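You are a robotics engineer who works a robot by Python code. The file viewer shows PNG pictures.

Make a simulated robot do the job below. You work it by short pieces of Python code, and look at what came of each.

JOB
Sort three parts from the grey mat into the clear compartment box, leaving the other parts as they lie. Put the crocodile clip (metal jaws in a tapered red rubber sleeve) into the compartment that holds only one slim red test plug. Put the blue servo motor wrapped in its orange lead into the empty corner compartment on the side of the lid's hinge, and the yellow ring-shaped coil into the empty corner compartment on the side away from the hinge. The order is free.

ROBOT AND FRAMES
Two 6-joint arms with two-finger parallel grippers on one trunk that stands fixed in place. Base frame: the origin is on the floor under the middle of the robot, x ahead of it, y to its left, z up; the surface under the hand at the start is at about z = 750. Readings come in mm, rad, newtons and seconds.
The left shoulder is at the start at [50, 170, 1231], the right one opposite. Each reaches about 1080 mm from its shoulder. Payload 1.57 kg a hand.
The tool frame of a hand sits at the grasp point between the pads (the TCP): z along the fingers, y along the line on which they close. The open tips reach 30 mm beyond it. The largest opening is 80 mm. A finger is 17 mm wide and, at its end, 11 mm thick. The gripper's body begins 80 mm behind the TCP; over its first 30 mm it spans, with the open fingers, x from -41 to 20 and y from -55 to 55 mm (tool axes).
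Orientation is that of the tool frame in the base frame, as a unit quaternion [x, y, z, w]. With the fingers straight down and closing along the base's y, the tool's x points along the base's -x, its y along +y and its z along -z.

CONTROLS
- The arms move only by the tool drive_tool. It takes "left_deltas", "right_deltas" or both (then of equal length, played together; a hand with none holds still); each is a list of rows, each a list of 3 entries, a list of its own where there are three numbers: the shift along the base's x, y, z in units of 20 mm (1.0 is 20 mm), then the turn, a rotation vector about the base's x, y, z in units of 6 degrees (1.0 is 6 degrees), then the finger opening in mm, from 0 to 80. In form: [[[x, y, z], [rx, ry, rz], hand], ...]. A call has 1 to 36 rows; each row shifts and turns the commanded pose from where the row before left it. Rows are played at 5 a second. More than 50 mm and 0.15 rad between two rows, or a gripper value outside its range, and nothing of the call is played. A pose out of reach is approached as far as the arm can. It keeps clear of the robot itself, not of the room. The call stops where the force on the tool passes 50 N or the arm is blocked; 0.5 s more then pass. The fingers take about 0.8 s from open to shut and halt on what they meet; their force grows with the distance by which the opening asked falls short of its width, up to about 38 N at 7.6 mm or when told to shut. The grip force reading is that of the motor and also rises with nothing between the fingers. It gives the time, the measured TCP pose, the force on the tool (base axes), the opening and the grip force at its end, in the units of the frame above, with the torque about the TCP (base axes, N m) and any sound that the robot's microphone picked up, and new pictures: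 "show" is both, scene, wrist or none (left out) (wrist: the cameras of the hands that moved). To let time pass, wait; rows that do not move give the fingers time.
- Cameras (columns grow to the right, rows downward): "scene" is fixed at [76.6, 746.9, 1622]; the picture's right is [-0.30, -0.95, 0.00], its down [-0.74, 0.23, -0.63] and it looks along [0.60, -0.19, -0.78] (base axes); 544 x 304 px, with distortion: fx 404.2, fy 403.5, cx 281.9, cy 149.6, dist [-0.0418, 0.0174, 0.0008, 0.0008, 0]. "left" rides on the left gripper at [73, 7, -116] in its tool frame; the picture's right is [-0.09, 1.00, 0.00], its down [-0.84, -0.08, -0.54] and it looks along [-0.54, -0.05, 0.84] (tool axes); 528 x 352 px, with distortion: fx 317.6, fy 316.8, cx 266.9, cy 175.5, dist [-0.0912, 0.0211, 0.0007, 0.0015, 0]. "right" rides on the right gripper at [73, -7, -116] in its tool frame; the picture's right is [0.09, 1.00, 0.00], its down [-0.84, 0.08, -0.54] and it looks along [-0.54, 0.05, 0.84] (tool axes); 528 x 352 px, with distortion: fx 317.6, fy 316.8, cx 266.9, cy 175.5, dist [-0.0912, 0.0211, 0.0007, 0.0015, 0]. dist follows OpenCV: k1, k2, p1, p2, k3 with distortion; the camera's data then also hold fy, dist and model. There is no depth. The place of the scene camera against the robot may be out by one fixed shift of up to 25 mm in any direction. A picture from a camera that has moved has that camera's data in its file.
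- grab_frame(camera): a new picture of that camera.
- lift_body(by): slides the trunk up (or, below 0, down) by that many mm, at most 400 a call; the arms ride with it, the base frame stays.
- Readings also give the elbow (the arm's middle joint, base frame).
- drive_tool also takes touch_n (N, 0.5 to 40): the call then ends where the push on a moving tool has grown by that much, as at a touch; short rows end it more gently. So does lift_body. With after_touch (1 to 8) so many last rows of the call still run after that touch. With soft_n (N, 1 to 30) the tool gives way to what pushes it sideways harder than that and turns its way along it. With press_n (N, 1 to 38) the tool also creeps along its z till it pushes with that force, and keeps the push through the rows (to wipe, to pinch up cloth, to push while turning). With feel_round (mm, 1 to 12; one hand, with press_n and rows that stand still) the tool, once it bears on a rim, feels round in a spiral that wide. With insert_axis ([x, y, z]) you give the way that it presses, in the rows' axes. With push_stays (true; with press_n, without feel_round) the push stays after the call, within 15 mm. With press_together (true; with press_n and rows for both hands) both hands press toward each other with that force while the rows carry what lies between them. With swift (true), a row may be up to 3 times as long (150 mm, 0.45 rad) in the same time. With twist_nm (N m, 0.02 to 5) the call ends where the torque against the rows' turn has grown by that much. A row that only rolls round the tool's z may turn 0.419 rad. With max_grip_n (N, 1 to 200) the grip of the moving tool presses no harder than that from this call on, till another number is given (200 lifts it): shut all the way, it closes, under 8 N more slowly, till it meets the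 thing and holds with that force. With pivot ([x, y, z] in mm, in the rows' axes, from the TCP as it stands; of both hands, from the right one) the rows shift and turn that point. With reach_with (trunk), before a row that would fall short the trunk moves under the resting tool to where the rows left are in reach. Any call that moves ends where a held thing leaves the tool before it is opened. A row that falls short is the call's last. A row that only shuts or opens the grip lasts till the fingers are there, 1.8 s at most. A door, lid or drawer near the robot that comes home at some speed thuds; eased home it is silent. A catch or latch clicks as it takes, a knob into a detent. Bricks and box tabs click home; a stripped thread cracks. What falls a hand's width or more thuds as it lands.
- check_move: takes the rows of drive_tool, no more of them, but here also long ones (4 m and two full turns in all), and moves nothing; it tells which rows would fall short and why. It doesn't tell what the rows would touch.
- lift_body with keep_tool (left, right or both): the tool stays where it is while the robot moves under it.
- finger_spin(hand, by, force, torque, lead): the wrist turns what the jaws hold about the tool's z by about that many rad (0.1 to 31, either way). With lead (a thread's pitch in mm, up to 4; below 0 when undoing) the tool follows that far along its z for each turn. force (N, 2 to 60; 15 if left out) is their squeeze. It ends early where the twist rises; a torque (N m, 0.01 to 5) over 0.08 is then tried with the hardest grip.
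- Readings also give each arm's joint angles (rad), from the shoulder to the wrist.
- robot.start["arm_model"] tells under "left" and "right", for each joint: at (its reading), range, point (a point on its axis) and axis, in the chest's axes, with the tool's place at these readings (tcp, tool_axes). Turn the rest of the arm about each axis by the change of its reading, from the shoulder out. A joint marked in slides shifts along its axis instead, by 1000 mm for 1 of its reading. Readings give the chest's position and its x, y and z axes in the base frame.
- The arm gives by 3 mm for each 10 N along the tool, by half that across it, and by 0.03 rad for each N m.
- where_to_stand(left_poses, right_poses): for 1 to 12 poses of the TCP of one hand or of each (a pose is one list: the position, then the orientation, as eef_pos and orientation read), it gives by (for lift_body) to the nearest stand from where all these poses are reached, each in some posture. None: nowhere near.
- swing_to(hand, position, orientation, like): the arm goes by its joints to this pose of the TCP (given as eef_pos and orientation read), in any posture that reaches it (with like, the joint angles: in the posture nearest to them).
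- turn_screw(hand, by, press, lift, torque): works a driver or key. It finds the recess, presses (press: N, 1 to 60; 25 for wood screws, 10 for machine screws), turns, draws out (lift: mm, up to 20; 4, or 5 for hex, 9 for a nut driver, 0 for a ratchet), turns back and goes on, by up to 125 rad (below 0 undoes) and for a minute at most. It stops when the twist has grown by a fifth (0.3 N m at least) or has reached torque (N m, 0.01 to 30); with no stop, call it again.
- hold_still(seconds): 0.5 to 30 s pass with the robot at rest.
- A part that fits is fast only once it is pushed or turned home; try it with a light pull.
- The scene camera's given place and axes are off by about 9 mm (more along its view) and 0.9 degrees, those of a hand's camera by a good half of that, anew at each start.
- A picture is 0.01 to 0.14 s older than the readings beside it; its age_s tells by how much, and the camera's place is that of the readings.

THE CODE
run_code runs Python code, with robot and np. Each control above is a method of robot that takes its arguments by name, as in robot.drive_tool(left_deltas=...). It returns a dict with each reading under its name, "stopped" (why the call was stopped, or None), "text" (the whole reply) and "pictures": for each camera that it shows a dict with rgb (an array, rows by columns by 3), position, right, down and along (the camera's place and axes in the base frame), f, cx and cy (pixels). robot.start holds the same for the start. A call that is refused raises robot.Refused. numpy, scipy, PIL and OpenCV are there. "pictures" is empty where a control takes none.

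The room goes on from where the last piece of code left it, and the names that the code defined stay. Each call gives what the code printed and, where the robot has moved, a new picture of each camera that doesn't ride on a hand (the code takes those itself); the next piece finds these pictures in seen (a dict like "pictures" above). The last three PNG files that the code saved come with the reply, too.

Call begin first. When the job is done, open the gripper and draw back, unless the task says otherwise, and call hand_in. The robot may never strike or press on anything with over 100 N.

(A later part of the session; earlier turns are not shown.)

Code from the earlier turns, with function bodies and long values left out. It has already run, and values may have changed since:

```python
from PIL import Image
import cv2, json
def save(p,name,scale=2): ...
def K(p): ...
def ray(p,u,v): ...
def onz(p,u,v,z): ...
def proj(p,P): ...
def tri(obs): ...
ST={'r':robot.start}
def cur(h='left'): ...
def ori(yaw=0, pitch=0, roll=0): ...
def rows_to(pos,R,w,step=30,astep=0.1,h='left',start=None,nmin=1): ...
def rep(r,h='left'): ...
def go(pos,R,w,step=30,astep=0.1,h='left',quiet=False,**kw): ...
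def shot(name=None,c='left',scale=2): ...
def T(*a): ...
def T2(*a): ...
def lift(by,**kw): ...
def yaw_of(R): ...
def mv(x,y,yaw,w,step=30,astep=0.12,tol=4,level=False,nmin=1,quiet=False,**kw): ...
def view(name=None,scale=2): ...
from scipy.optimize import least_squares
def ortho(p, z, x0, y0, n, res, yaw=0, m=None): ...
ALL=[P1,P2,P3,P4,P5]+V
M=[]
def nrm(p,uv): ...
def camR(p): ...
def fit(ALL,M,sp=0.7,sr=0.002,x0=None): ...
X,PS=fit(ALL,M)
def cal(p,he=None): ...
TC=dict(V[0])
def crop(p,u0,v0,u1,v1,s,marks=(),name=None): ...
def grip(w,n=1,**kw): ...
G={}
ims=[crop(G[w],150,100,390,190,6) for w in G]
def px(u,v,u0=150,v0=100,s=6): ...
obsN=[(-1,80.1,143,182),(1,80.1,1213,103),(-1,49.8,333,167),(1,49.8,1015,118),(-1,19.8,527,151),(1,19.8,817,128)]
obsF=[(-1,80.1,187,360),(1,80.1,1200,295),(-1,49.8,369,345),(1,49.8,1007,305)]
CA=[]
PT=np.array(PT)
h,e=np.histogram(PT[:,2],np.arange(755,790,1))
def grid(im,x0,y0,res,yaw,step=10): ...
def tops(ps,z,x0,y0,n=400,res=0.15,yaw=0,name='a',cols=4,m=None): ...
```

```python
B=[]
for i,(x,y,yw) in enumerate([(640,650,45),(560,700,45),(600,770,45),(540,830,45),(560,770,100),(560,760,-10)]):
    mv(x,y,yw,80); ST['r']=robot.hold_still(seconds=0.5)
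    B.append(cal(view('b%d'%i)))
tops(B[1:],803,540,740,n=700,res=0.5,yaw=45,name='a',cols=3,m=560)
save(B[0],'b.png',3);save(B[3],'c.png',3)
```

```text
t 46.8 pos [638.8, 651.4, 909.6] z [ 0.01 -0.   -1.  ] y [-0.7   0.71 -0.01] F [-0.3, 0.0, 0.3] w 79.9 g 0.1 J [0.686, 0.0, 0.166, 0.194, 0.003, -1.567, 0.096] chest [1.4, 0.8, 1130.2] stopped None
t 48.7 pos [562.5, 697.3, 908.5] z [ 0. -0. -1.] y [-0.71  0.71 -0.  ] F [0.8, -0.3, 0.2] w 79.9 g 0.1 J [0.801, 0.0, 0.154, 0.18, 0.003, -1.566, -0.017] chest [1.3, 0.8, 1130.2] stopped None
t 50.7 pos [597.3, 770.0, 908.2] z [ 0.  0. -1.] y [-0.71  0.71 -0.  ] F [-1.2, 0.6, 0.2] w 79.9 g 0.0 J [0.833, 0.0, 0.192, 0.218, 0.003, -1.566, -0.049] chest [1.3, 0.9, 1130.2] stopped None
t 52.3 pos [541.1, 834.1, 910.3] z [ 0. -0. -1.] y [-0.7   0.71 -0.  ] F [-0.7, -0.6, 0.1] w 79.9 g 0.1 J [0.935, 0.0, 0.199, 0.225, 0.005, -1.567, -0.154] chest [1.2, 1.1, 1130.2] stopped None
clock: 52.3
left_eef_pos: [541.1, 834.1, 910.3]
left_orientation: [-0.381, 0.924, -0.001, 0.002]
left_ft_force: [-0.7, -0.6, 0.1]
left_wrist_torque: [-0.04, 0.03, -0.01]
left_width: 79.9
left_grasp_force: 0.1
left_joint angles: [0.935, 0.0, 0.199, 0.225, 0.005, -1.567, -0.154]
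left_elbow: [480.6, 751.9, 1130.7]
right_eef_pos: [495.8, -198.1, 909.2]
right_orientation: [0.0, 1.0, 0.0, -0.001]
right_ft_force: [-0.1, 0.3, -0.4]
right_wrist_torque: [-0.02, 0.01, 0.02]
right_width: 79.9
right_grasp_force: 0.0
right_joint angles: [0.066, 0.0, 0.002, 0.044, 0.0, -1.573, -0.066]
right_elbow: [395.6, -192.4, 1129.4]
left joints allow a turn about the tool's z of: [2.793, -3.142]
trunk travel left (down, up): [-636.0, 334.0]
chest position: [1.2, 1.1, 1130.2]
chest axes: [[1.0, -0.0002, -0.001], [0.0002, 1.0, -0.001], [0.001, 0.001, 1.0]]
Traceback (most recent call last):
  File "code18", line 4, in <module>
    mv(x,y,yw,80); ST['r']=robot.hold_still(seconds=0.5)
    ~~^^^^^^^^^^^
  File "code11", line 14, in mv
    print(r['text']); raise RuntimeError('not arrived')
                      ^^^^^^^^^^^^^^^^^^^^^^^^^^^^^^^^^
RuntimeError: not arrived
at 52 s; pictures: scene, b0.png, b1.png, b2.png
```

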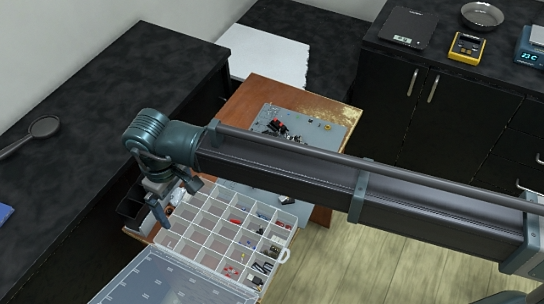

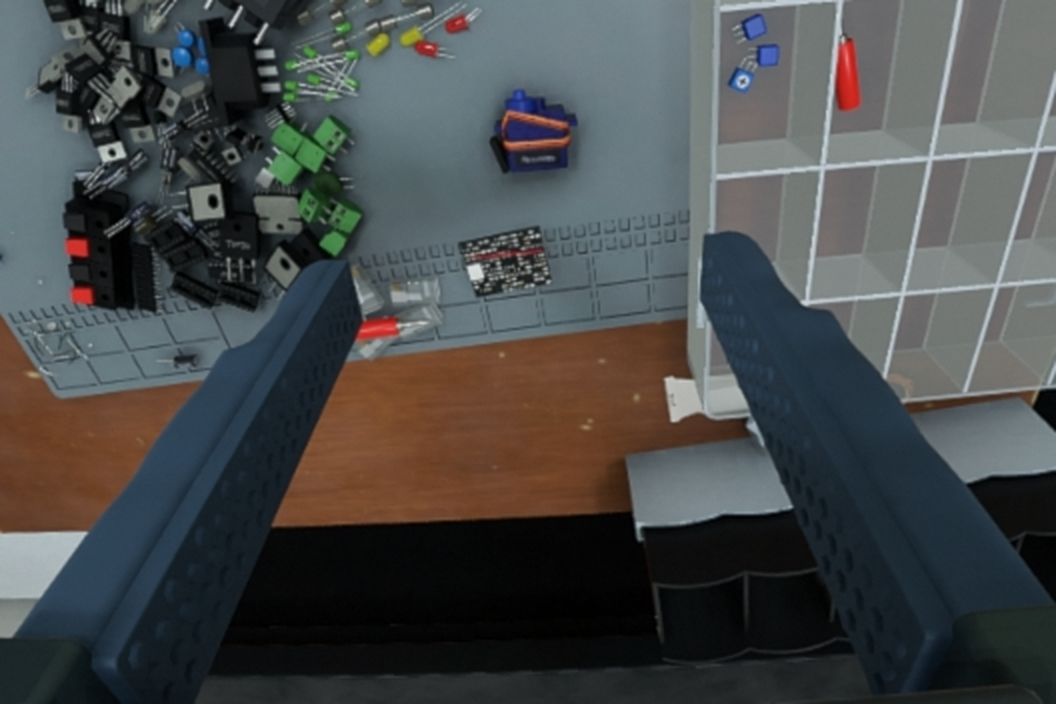

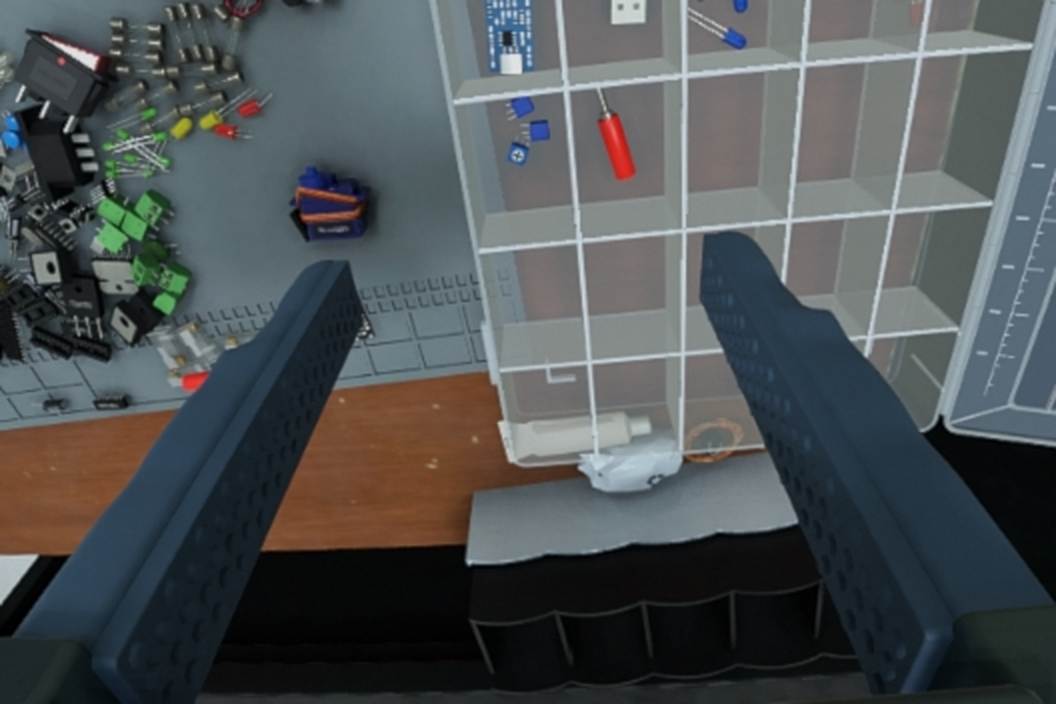

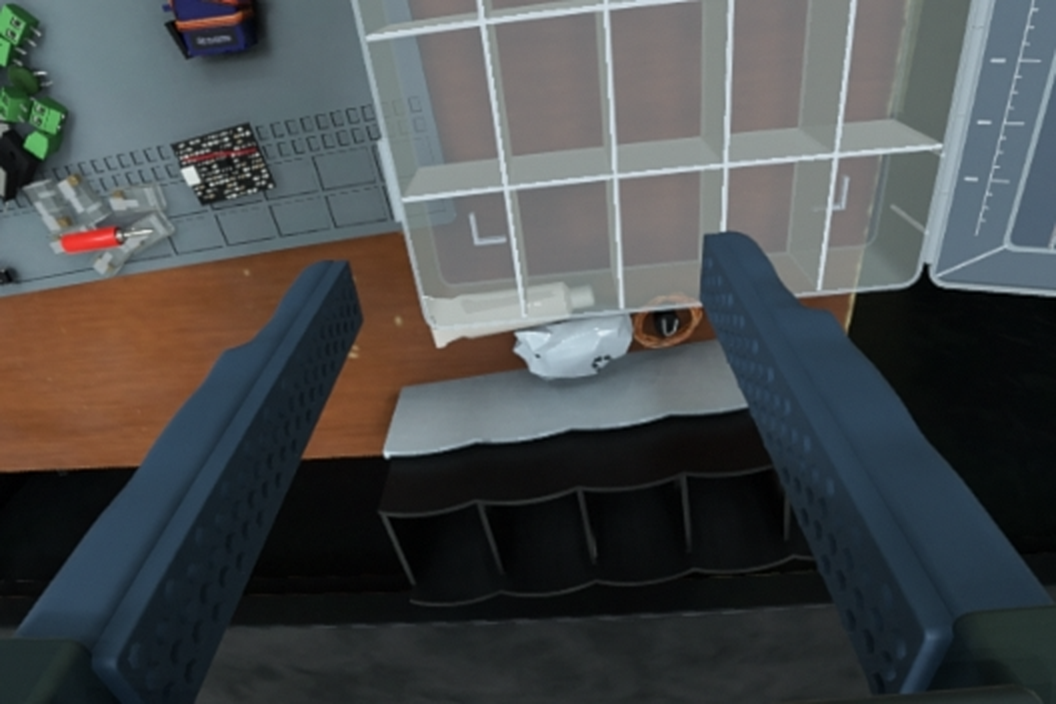

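```python
ST['r']=robot.hold_still(seconds=0.5);B.append(cal(view('b3')))
for i,(x,y,yw) in enumerate([(560,770,100),(560,760,-10)]):
    mv(x,y,yw,80,tol=7); ST['r']=robot.hold_still(seconds=0.5)
    B.append(cal(view()))
def T2(*a): return tri([(p,(u+.5)/s-.5,(v+.5)/s-.5) for p,u,v,s in a])
print(T2((B[0],822,167,2),(B[1],578,240,2),(B[2],483,21,2)))
print(T2((B[0],931,158,2),(B[1],684,231,2),(B[2],606,7,2)))
print(T2((B[0],903,293,2),(B[1],683,353,2),(B[2],614,176,2)))
print(T2((B[0],997,286,2),(B[2],725,166,2)))
print(T2((B[1],592,362,2),(B[2],506,188,2)))
print(T2((B[1],872,338,2),(B[2],836,155,2)))
tops(B,803,560,760,n=600,res=0.45,yaw=45,name='a',cols=3,m=560)
save(B[3],'c.png',3)
```

```text
t 55.0 pos [558.9, 768.4, 908.8] z [-0.    0.01 -1.  ] y [-0.98 -0.18 -0.  ] F [0.2, -0.6, -0.4] w 79.9 g 0.1 J [0.866, 0.0, 0.18, 0.204, -0.005, -1.564, 0.883] chest [1.2, 0.9, 1130.2] stopped None
t 59.2 pos [562.3, 760.7, 909.5] z [ 0.01 -0.01 -1.  ] y [ 0.18  0.98 -0.01] F [0.8, 0.1, 0.4] w 79.9 g 0.0 J [0.859, 0.0, 0.18, 0.202, 0.009, -1.574, -1.038] chest [1.3, 0.9, 1130.2] stopped None
(array([571.91, 729.96, 803.61]), [0.6, 0.87, 1.42])
(array([543.58, 756.95, 804.52]), [0.4, 0.73, 1.11])
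(array([581.33, 796.63, 804.36]), [0.43, 0.38, 0.8])
(array([553.11, 824.34, 803.64]), [0.74, 0.74])
(array([608.1 , 769.59, 806.97]), [0.3, 0.3])
(array([524.47, 847.62, 809.41]), [0.33, 0.33])
at 60 s; pictures: scene, b3.png, a.png, c.png
```

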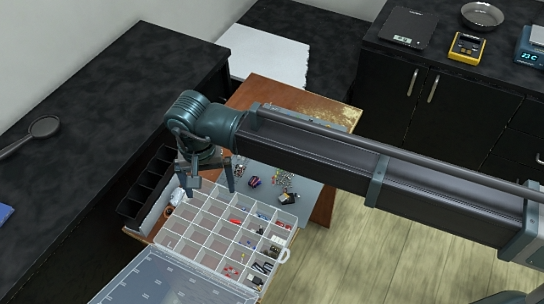

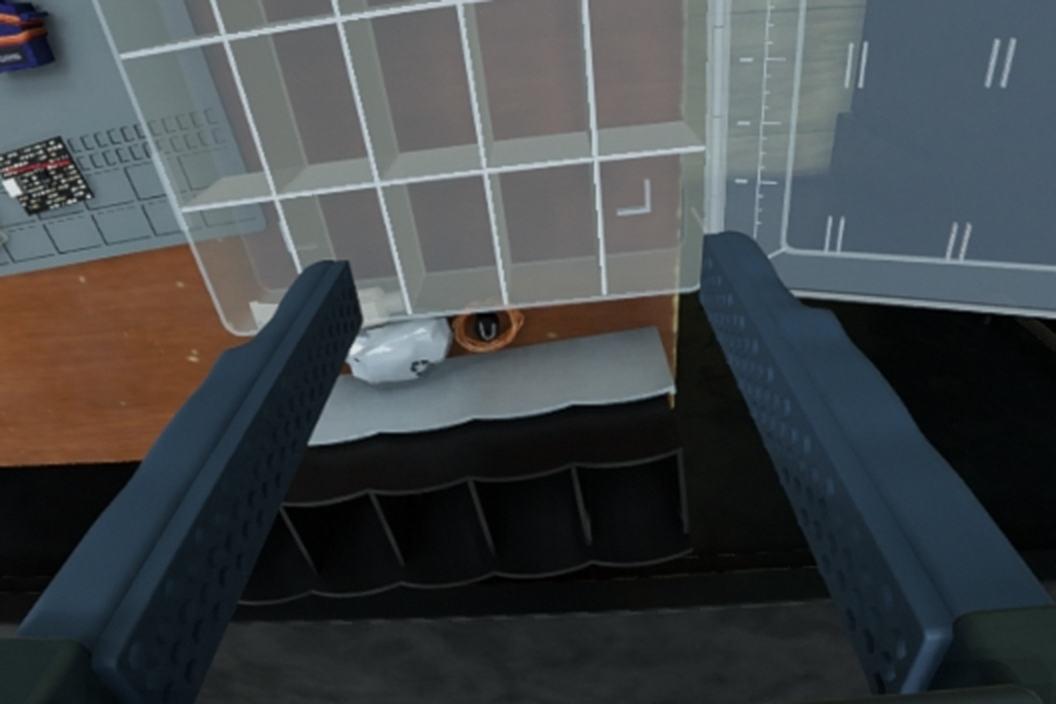

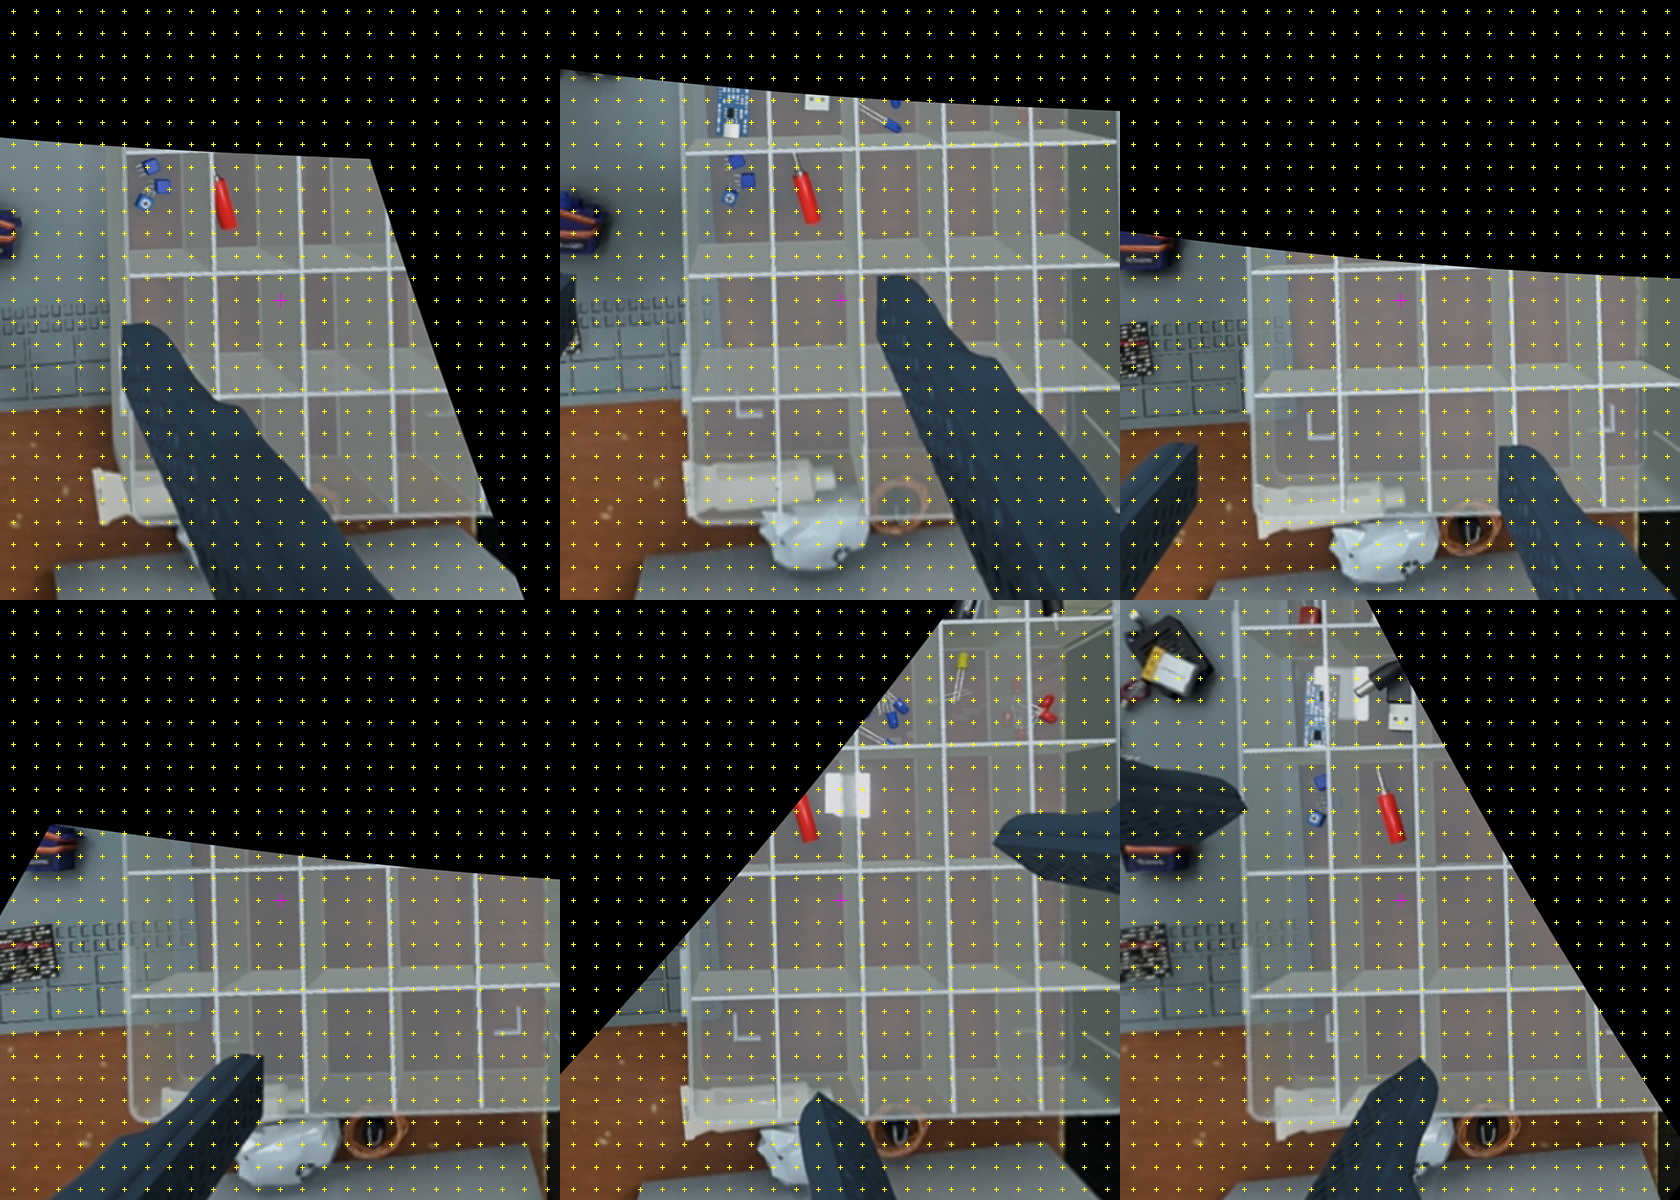

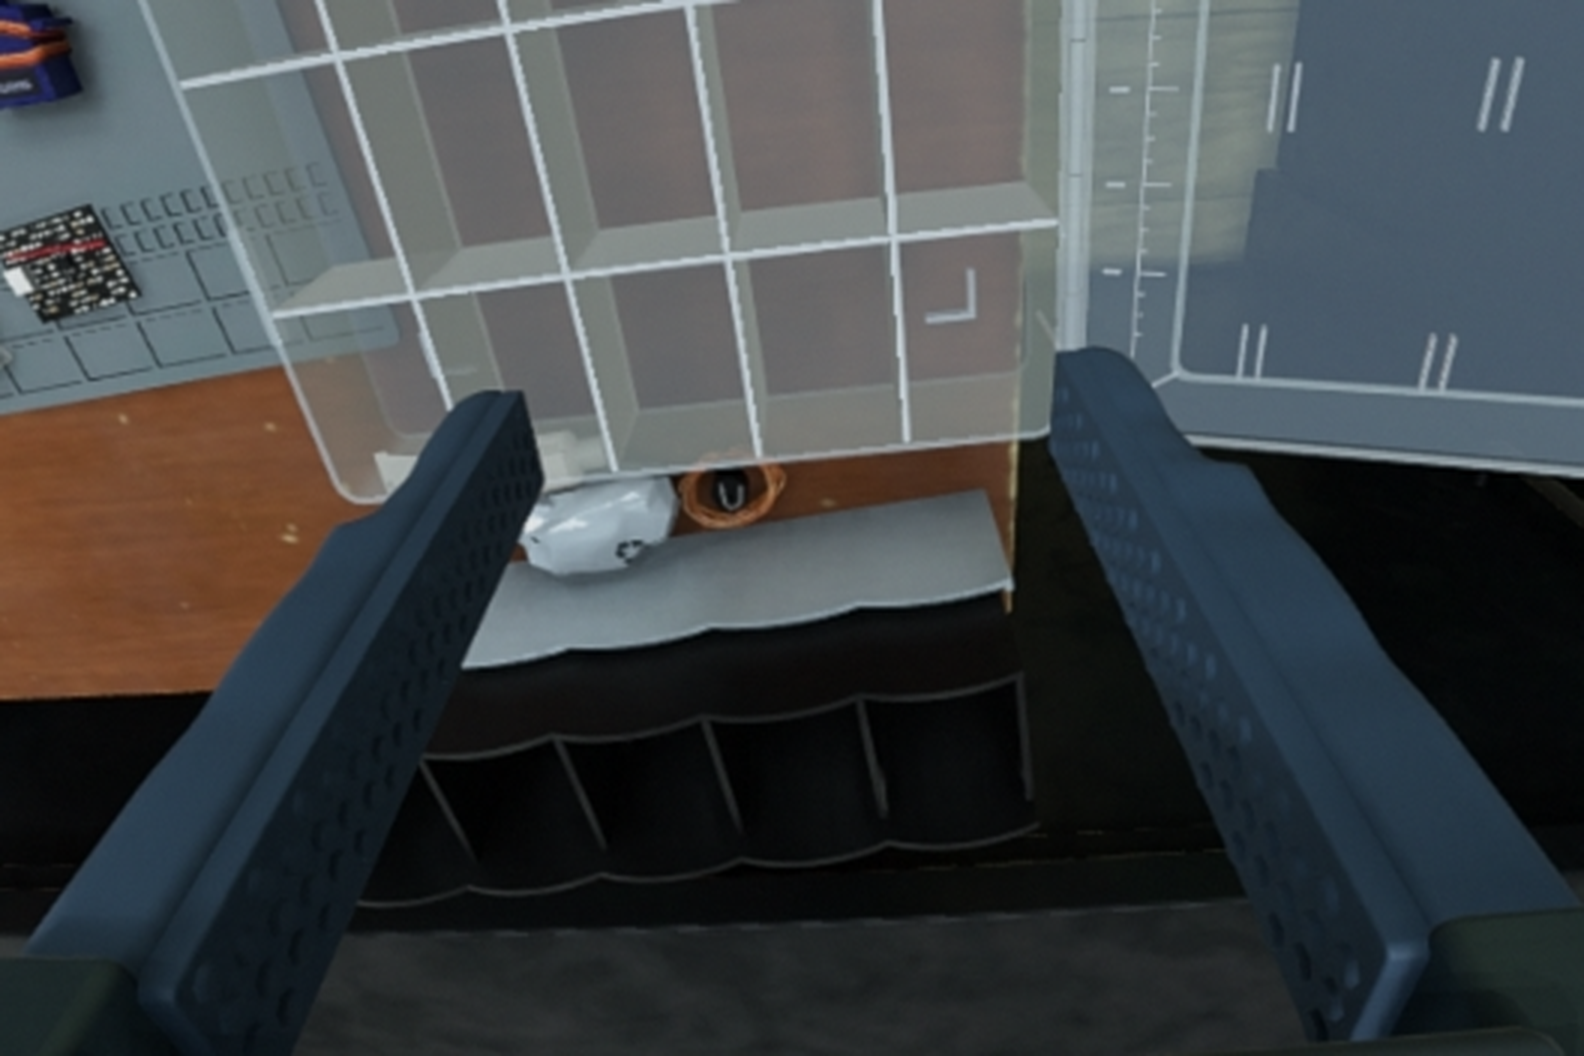

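```python
TCc=cal(TC)
def toolplane(p,x=8,res=0.15,y0=-45,y1=45,z0=-70,z1=35):
    yy,zz=np.meshgrid(np.arange(y0,y1,res),np.arange(z0,z1,res))
    uv=proj(TCc,np.c_[np.full(yy.size,x),yy.ravel(),zz.ravel()]).astype(np.float32)
    im=cv2.remap(p['rgb'],uv[:,0].reshape(yy.shape),uv[:,1].reshape(yy.shape),cv2.INTER_CUBIC)
    im=np.clip(im*1.5,0,255).astype(np.uint8)
    for y in range(-40,41,10):
        for z in range(-70,31,10):
            cv2.drawMarker(im,(int((y-y0)/res),int((z-z0)/res)),(255,255,0) if (y or z) else (255,0,255),cv2.MARKER_CROSS,7,1)
    return im
Image.fromarray(np.hstack([toolplane(G[0],7),toolplane(G[20],7)])).save('a.png')
BO=np.array([571.8,730.4]);BH=46.4
def bx(a,b):
    t=np.radians(BH); return BO+a*np.array([np.cos(t),np.sin(t)])+b*np.array([-np.sin(t),np.cos(t)])
print(bx(-27.7,19.5),bx(83,-19.5),bx(83,136.5))
```

```text
[538.58 723.79] [643.16 777.06] [530.19 884.64]
at 60 s; pictures: a.png
```

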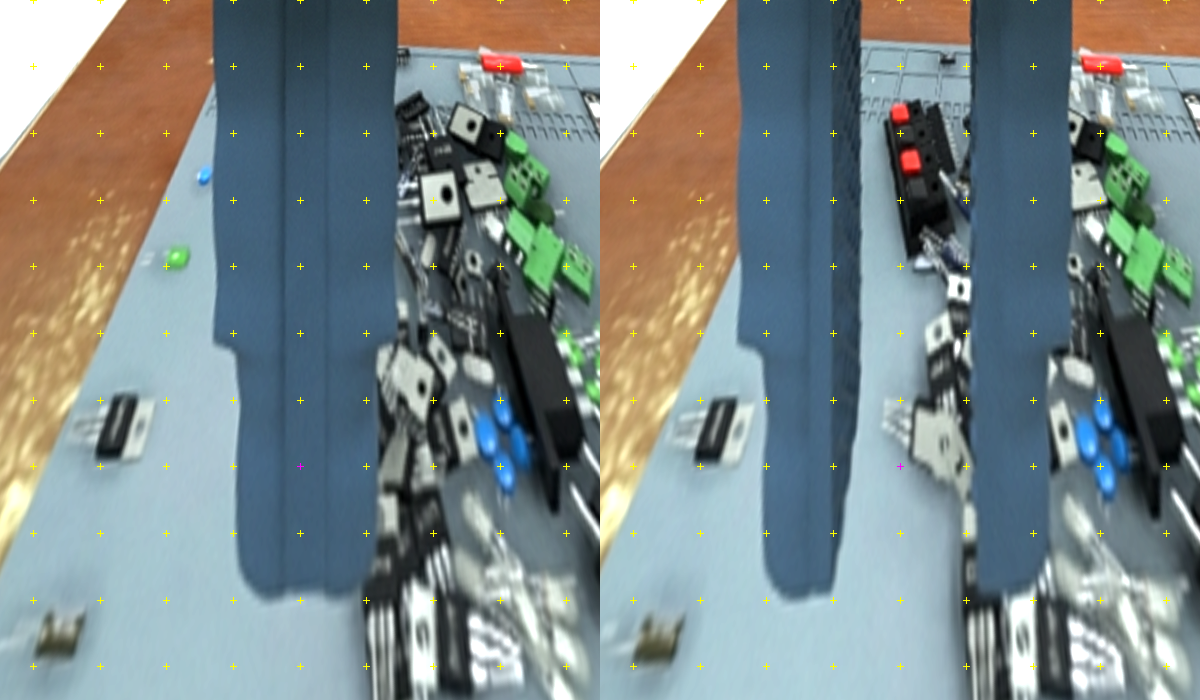

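```python
mv(753.7,398.7,50,34,tol=7)
lift(-85)
ST['r']=robot.hold_still(seconds=0.5);rep(ST['r'])
def tool_from_cam(p):
    # TCP frame implied by the (calibrated) camera
    Rt=camR(p)*camR(TCc).inv(); return p['position']-Rt.apply(TCc['position']),Rt
def tipmarks(p,w,dz=0):
    t,Rt=tool_from_cam(p)
    P=t+Rt.apply([(x,0.7+s*(w/2+y),19) for x in(-8.5,8) for s in(-1,1) for y in (0.5,11)])
    return P
def look(name,w,z,x0,y0,yaw,res=0.12,n=700):
    p=cal(view()); t,Rt=tool_from_cam(p); print('tool',t,'tip',t+Rt.apply([-0.5,0.7,19]),'yaw',yaw_of(Rt))
    im=grid(ortho(p,z,x0,y0,n,res,yaw)[0],x0,y0,res,yaw)
    a=np.radians(yaw); e1=np.array([np.cos(a),np.sin(a)]); e2=np.array([-np.sin(a),np.cos(a)])
    for P in list(tipmarks(p,w))+[t+Rt.apply([-0.5,0.7,19])]:
        d=P[:2]-[x0,y0]; cv2.drawMarker(im,(int(n/2+d@e2/res),int(n/2+d@e1/res)),(0,255,0),cv2.MARKER_TILTED_CROSS,11,2)
    raw=np.array(Image.fromarray(p['rgb']).resize((1050,700),Image.BICUBIC))
    Image.fromarray(np.hstack([im,raw[:n]]) if n==700 else im).save(name+'.png'); return p
c1=look('a',34,768,753.7,398.7,50)
```

```text
t 63.5 pos [753.0, 396.7, 908.9] z [ 0.01  0.   -1.  ] y [-0.77  0.64 -0.01] F [0.2, 0.1, 0.6] w 33.8 g 0.0 J [0.314, 0.0, 0.157, 0.178, 0.002, -1.56, 0.559] chest [1.3, 0.4, 1130.0] stopped None
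t 65.0 pos [752.5, 398.5, 824.2] z [ 0.01 -0.   -1.  ] y [-0.77  0.64 -0.01] F [0.6, 0.1, 0.5] w 33.8 g 0.1 J [0.314, 0.0, 0.157, 0.178, 0.002, -1.562, 0.564] chest [1.9, 0.5, 1045.1] stopped None
t 65.5 pos [752.3, 397.9, 823.6] z [ 0.01  0.   -1.  ] y [-0.77  0.64 -0.  ] F [0.1, 0.3, -0.5] w 33.8 g 0.1 J [0.314, 0.0, 0.159, 0.178, 0.002, -1.562, 0.564] chest [1.9, 0.5, 1045.1] stopped None
tool [752.76 398.01 825.31] tip [752.69 398.88 806.31] yaw 50.20512421499544
at 66 s; pictures: scene, a.png
```

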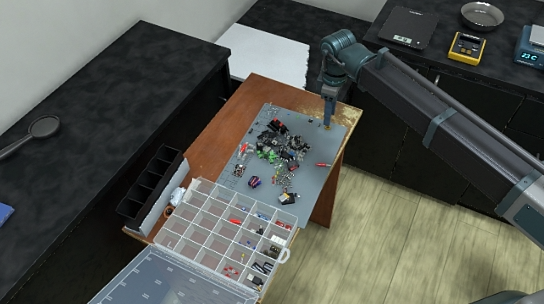

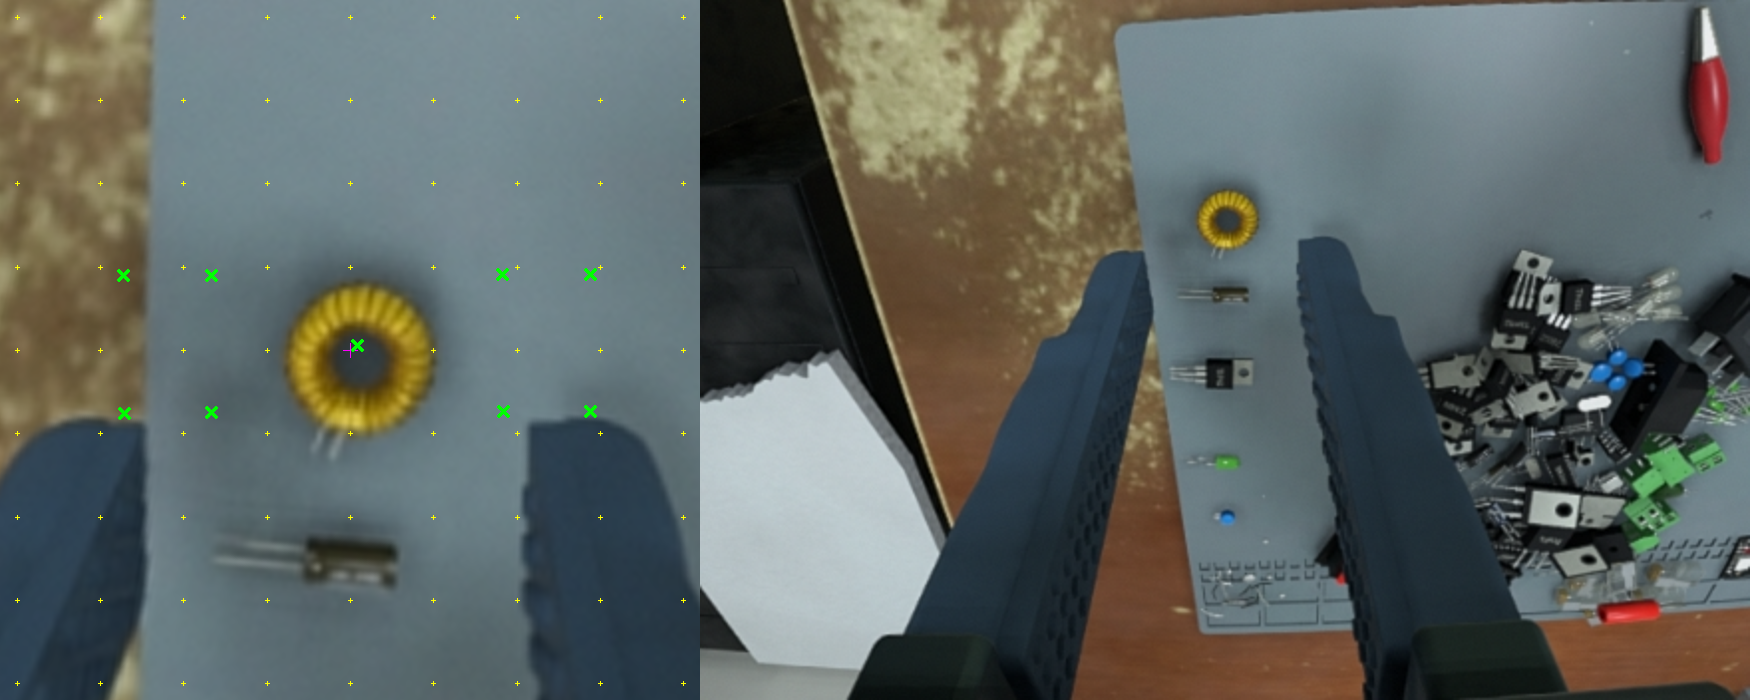

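```python
def nudge(da,db,heading,w,dyaw=0,**kw):
    t=np.radians(heading); d=da*np.array([np.cos(t),np.sin(t)])+db*np.array([-np.sin(t),np.cos(t)])
    r=robot.drive_tool(left_deltas=[[[d[0]/20,d[1]/20,0],[0,0,dyaw/6],float(w)],[[0,0,0],[0,0,0],float(w)]],**kw); ST['r']=r; rep(r); return r
nudge(1.6,0.4,50,34)
r=lift(-25,touch_n=3)
c2=look('a',34,768,753.7,398.7,50)
r=lift(-22,touch_n=3); print(r['text'])
c3=look('b',34,768,753.7,398.7,50)
```

```text
t 66.0 pos [752.6, 400.2, 824.6] z [ 0.01 -0.   -1.  ] y [-0.77  0.64 -0.01] F [0.2, 0.0, -0.1] w 33.8 g 0.1 J [0.316, 0.0, 0.159, 0.178, 0.002, -1.562, 0.562] chest [1.9, 0.6, 1045.1] stopped None
t 68.4 pos [753.1, 399.7, 799.7] z [ 0.01 -0.   -1.  ] y [-0.77  0.64 -0.01] F [0.5, 0.0, 0.3] w 33.8 g 0.0 J [0.316, 0.0, 0.159, 0.178, 0.002, -1.562, 0.562] chest [1.6, 0.1, 1021.1] stopped None
tool [754.45 401.26 799.87] tip [754.38 402.11 780.87] yaw 50.2173597789602
t 70.2 pos [755.2, 399.3, 783.0] z [ 0.01  0.   -1.  ] y [-0.77  0.64 -0.  ] F [1.0, 0.0, 4.0] w 33.6 g 0.0 J [0.316, 0.0, 0.159, 0.18, 0.0, -1.564, 0.562] chest [1.4, 0.3, 1003.2] stopped the force on the tool changed by as much as was asked; the commanded pose is now the measured one
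clock: 70.2
left_eef_pos: [755.2, 399.3, 783.0]
left_orientation: [-0.425, 0.905, 0.0, 0.003]
left_ft_force: [1.0, 0.0, 4.0]
left_wrist_torque: [0.01, 0.03, 0.04]
left_width: 33.6
left_grasp_force: 0.0
left_joint angles: [0.316, 0.0, 0.159, 0.18, 0.0, -1.564, 0.562]
left_elbow: [656.3, 367.6, 1005.4]
right_eef_pos: [497.6, -200.3, 783.5]
right_orientation: [0.0, 1.0, 0.001, -0.001]
right_ft_force: [-0.3, -1.3, 0.3]
right_wrist_torque: [0.0, -0.04, -0.02]
right_width: 79.9
right_grasp_force: 0.0
right_joint angles: [0.066, 0.0, 0.003, 0.045, 0.0, -1.573, -0.066]
right_elbow: [397.8, -192.8, 1001.9]
trunk travel left (down, up): [-510.0, 460.0]
chest position: [1.4, 0.3, 1003.2]
chest axes: [[1.0, 0.0, -0.001], [0.0, 1.0, -0.0001], [0.001, 0.0001, 1.0]]
stopped: the force on the tool changed by as much as was asked; the commanded pose is now the measured one
tool [754.88 400.24 784.48] tip [754.78 401.13 765.48] yaw 50.313610325537574
at 70 s; pictures: scene, a.png, b.png
```

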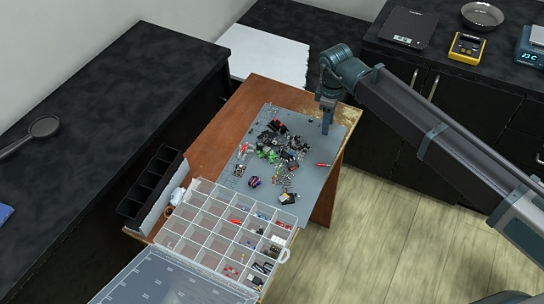

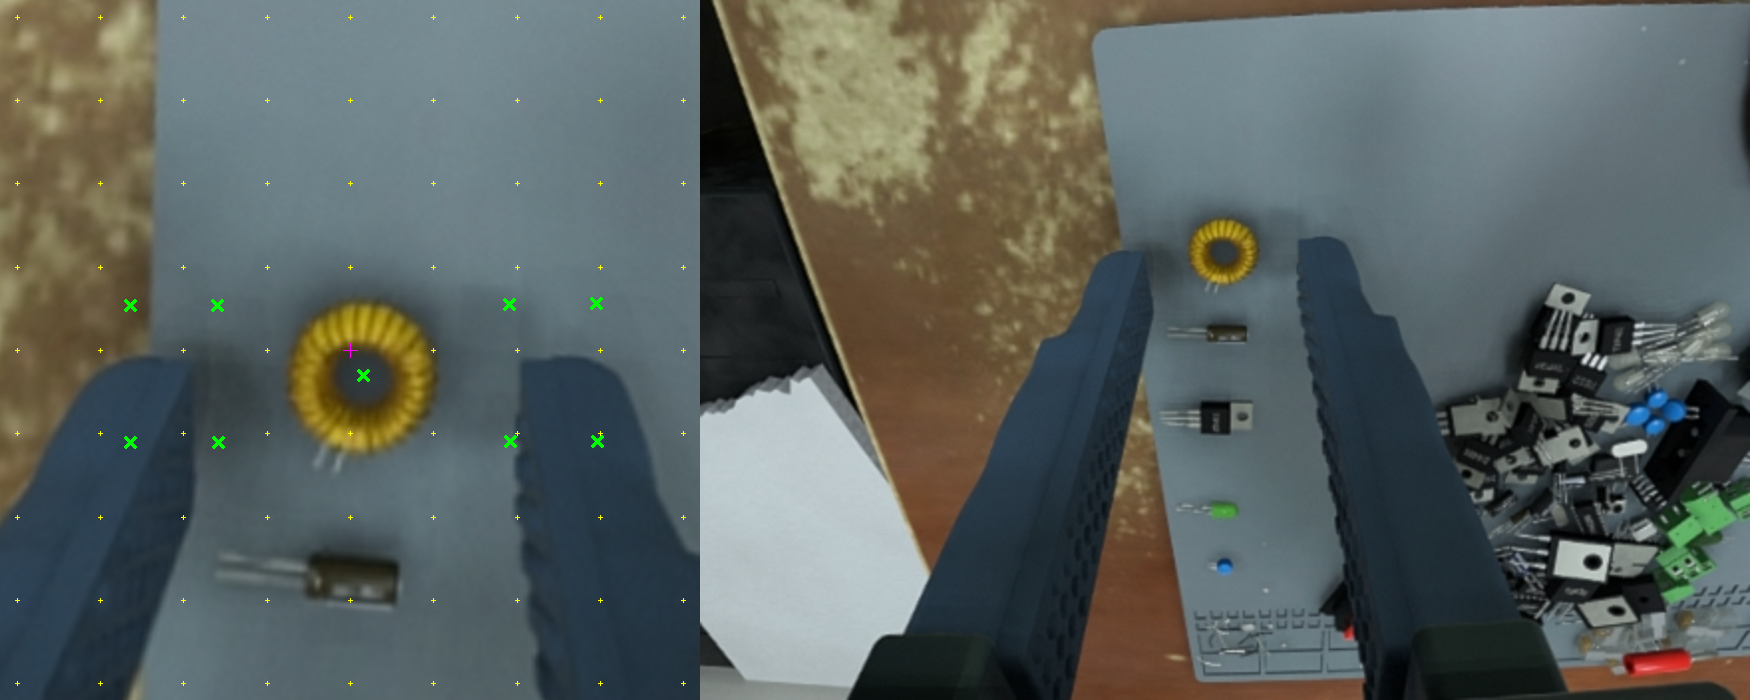

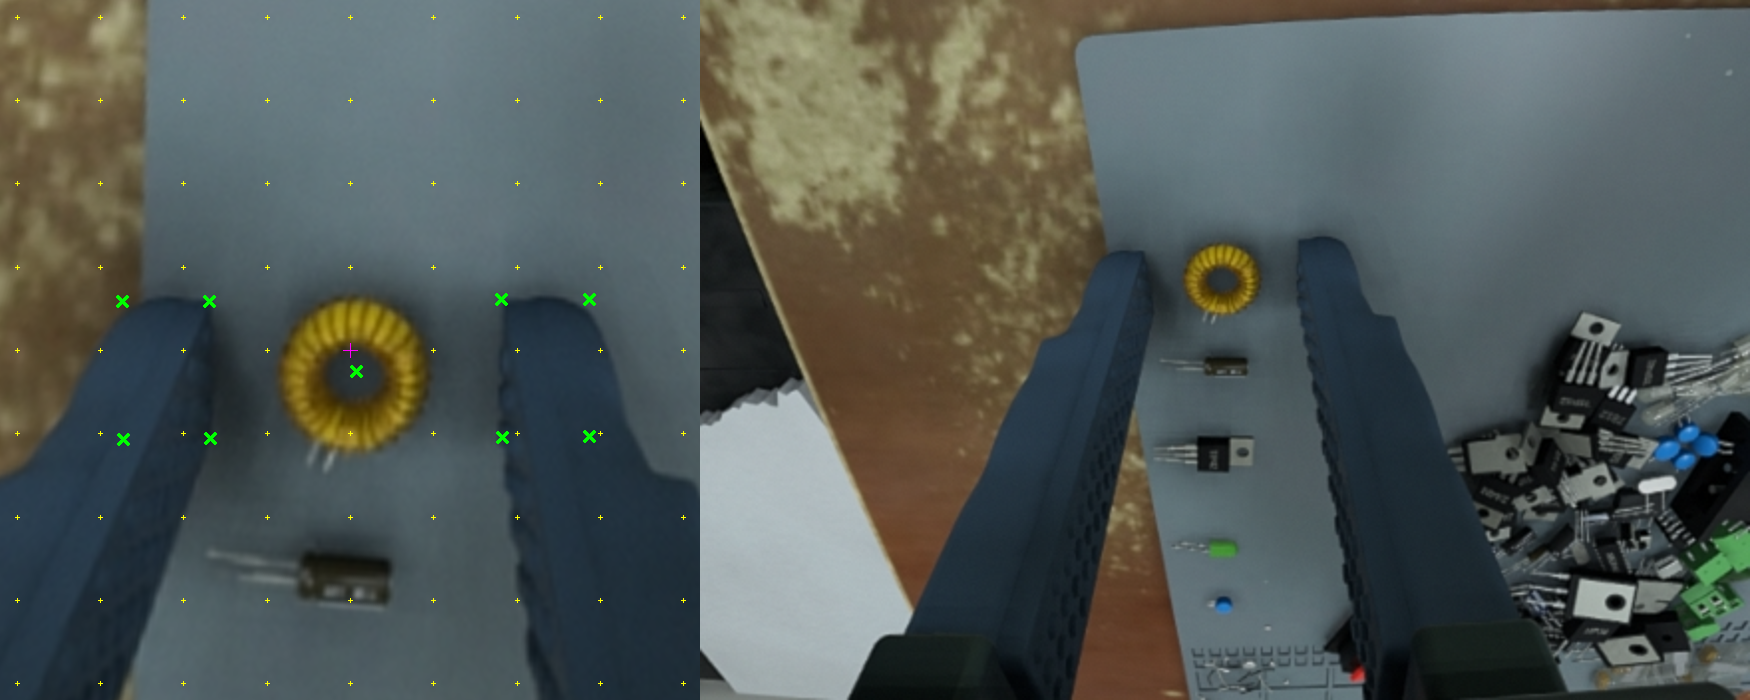

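```python
lift(2.2)
r=grip(0,1,max_grip_n=12)
r=grip(0,3)
c4=look('a',17,768,753.7,398.7,50)
lift(25)
c5=look('b',17,793,753.7,398.7,50)
```

```text
t 71.1 pos [754.2, 399.2, 784.7] z [ 0.01 -0.   -1.  ] y [-0.77  0.64 -0.01] F [0.0, -0.2, 0.0] w 33.8 g 0.1 J [0.316, 0.0, 0.159, 0.178, 0.002, -1.562, 0.562] chest [2.2, 0.0, 1005.5] stopped None
t 73.1 pos [754.3, 399.3, 784.7] z [ 0.01 -0.   -1.  ] y [-0.77  0.64 -0.01] F [-0.1, 0.0, 0.5] w 17.1 g 10.0 J [0.318, 0.0, 0.159, 0.178, 0.005, -1.562, 0.56] chest [2.2, 0.0, 1005.5] stopped None
t 73.8 pos [754.2, 399.2, 784.7] z [ 0.01 -0.   -1.  ] y [-0.77  0.64 -0.01] F [0.2, -0.1, 0.4] w 17.1 g 10.0 J [0.318, 0.0, 0.159, 0.178, 0.005, -1.562, 0.56] chest [2.2, 0.0, 1005.5] stopped None
tool [754.71 398.92 784.66] tip [754.67 399.7  765.65] yaw 50.23890712519009
t 74.8 pos [755.0, 400.0, 809.8] z [ 0.01 -0.   -1.  ] y [-0.77  0.64 -0.01] F [0.0, 0.0, 0.1] w 17.1 g 10.3 J [0.318, 0.0, 0.159, 0.178, 0.005, -1.562, 0.56] chest [1.4, 0.1, 1030.8] stopped None
tool [754.72 398.55 811.04] tip [754.65 399.33 792.04] yaw 50.233577691182894
at 75 s; pictures: scene, a.png, b.png
```

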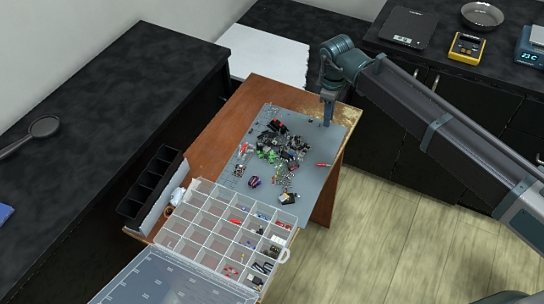

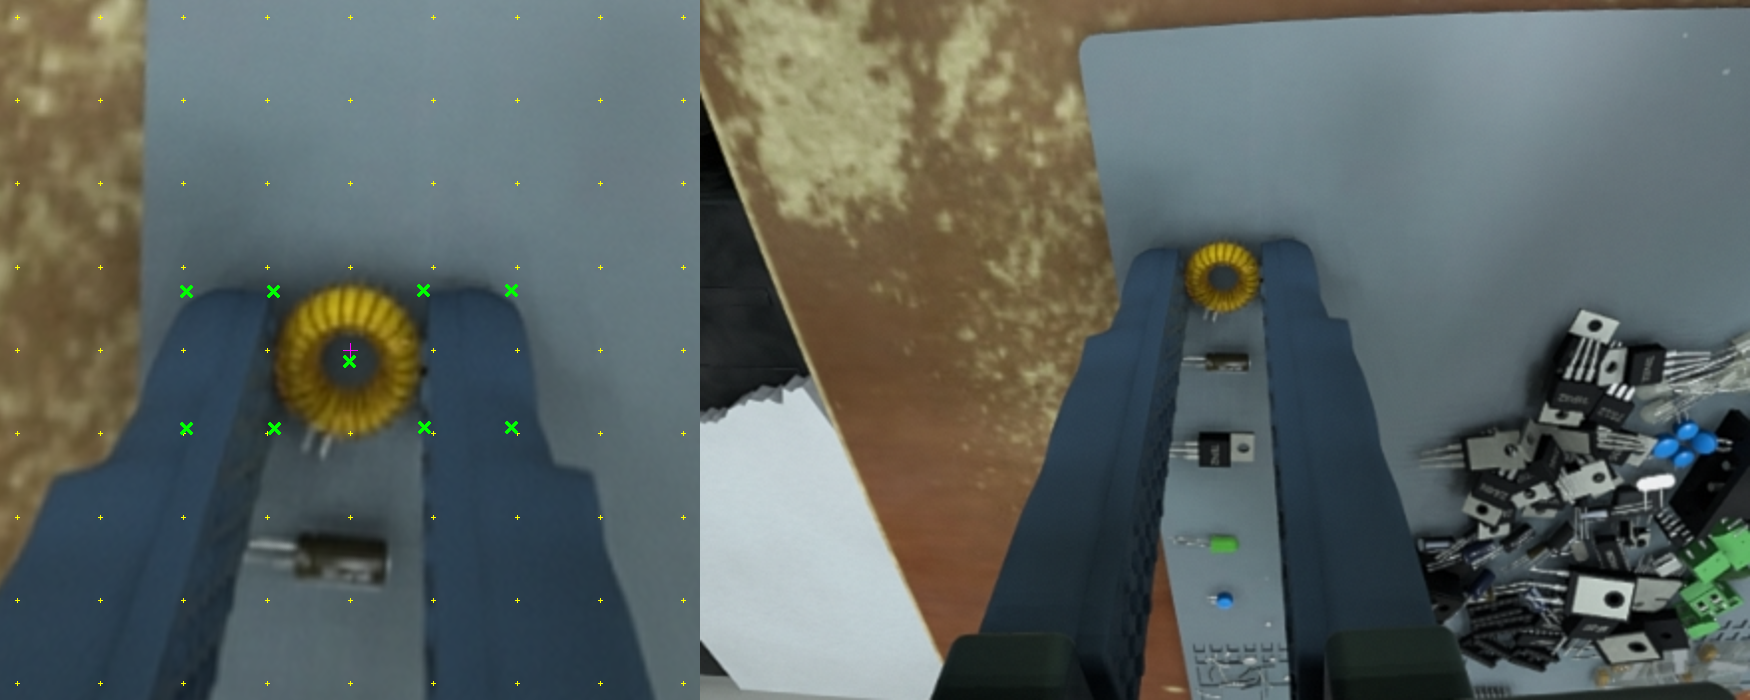

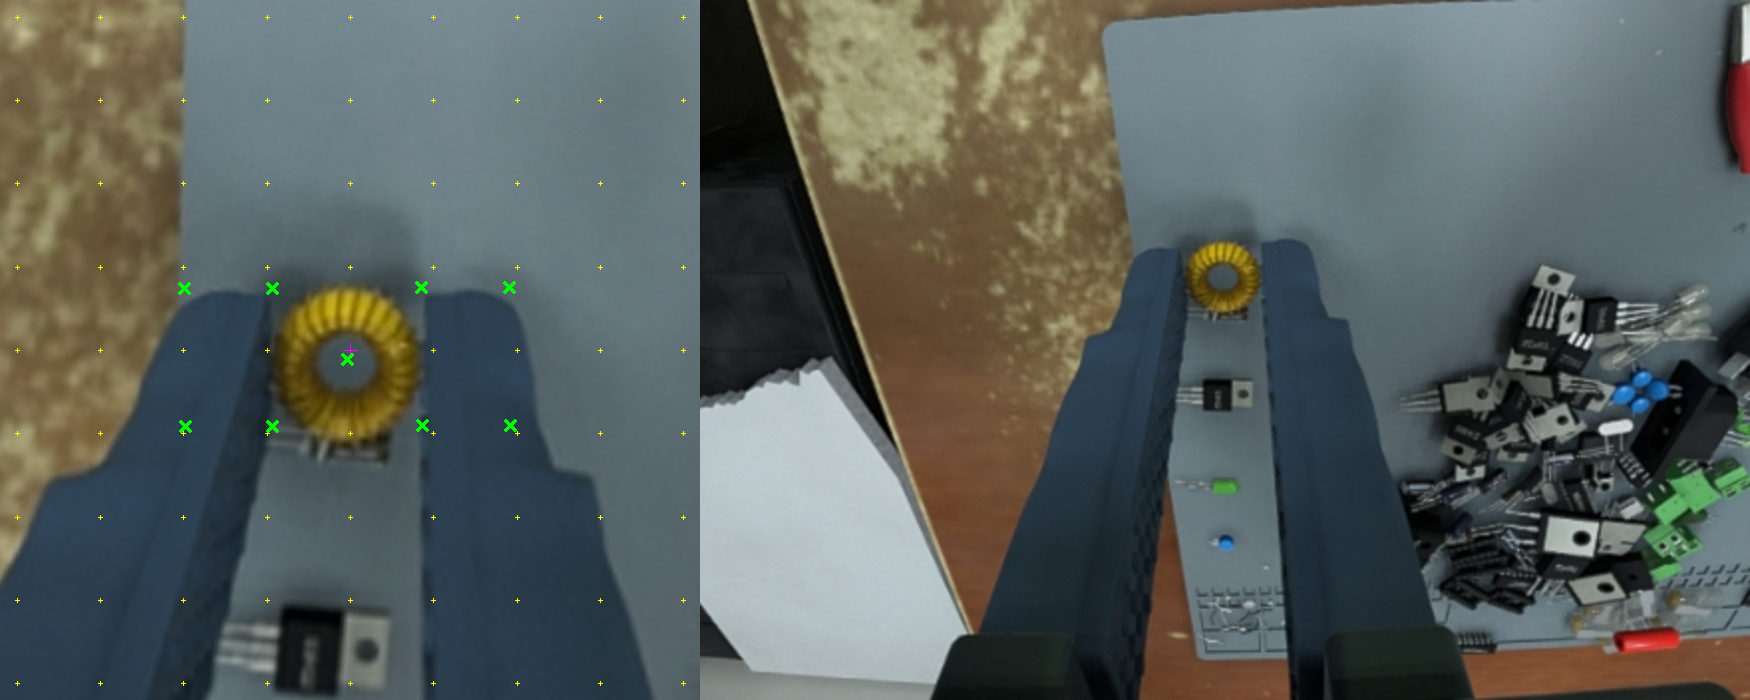

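```python
lift(50)
cc=bx(83,-19.5)
mv(cc[0],cc[1],136.4,0,step=20,astep=0.08,tol=7)
ST['r']=robot.hold_still(seconds=0.5)
lift(-25)
c6=look('a',17,803.5,cc[0],cc[1],136.4)
```

```text
t 76.0 pos [753.8, 399.5, 860.5] z [ 0.01 -0.   -1.  ] y [-0.77  0.64 -0.01] F [-0.9, -0.3, -0.2] w 17.1 g 10.4 J [0.318, 0.0, 0.159, 0.178, 0.005, -1.562, 0.56] chest [2.0, 0.6, 1081.6] stopped None
t 81.1 pos [642.3, 776.4, 858.4] z [-0.    0.01 -1.  ] y [-0.69 -0.72 -0.  ] F [0.7, 0.7, -0.1] w 16.9 g 9.0 J [0.796, 0.0, 0.215, 0.232, -0.005, -1.567, 1.587] chest [0.7, 0.9, 1081.8] stopped None
t 82.5 pos [643.5, 776.9, 835.3] z [-0.    0.01 -1.  ] y [-0.69 -0.72 -0.  ] F [-0.2, -0.6, -0.3] w 16.9 g 9.5 J [0.796, 0.0, 0.215, 0.232, -0.005, -1.567, 1.587] chest [1.5, 0.5, 1056.9] stopped None
tool [644.12 776.55 834.  ] tip [643.17 776.5  815.01] yaw 136.41482414174158
at 83 s; pictures: scene, a.png
```

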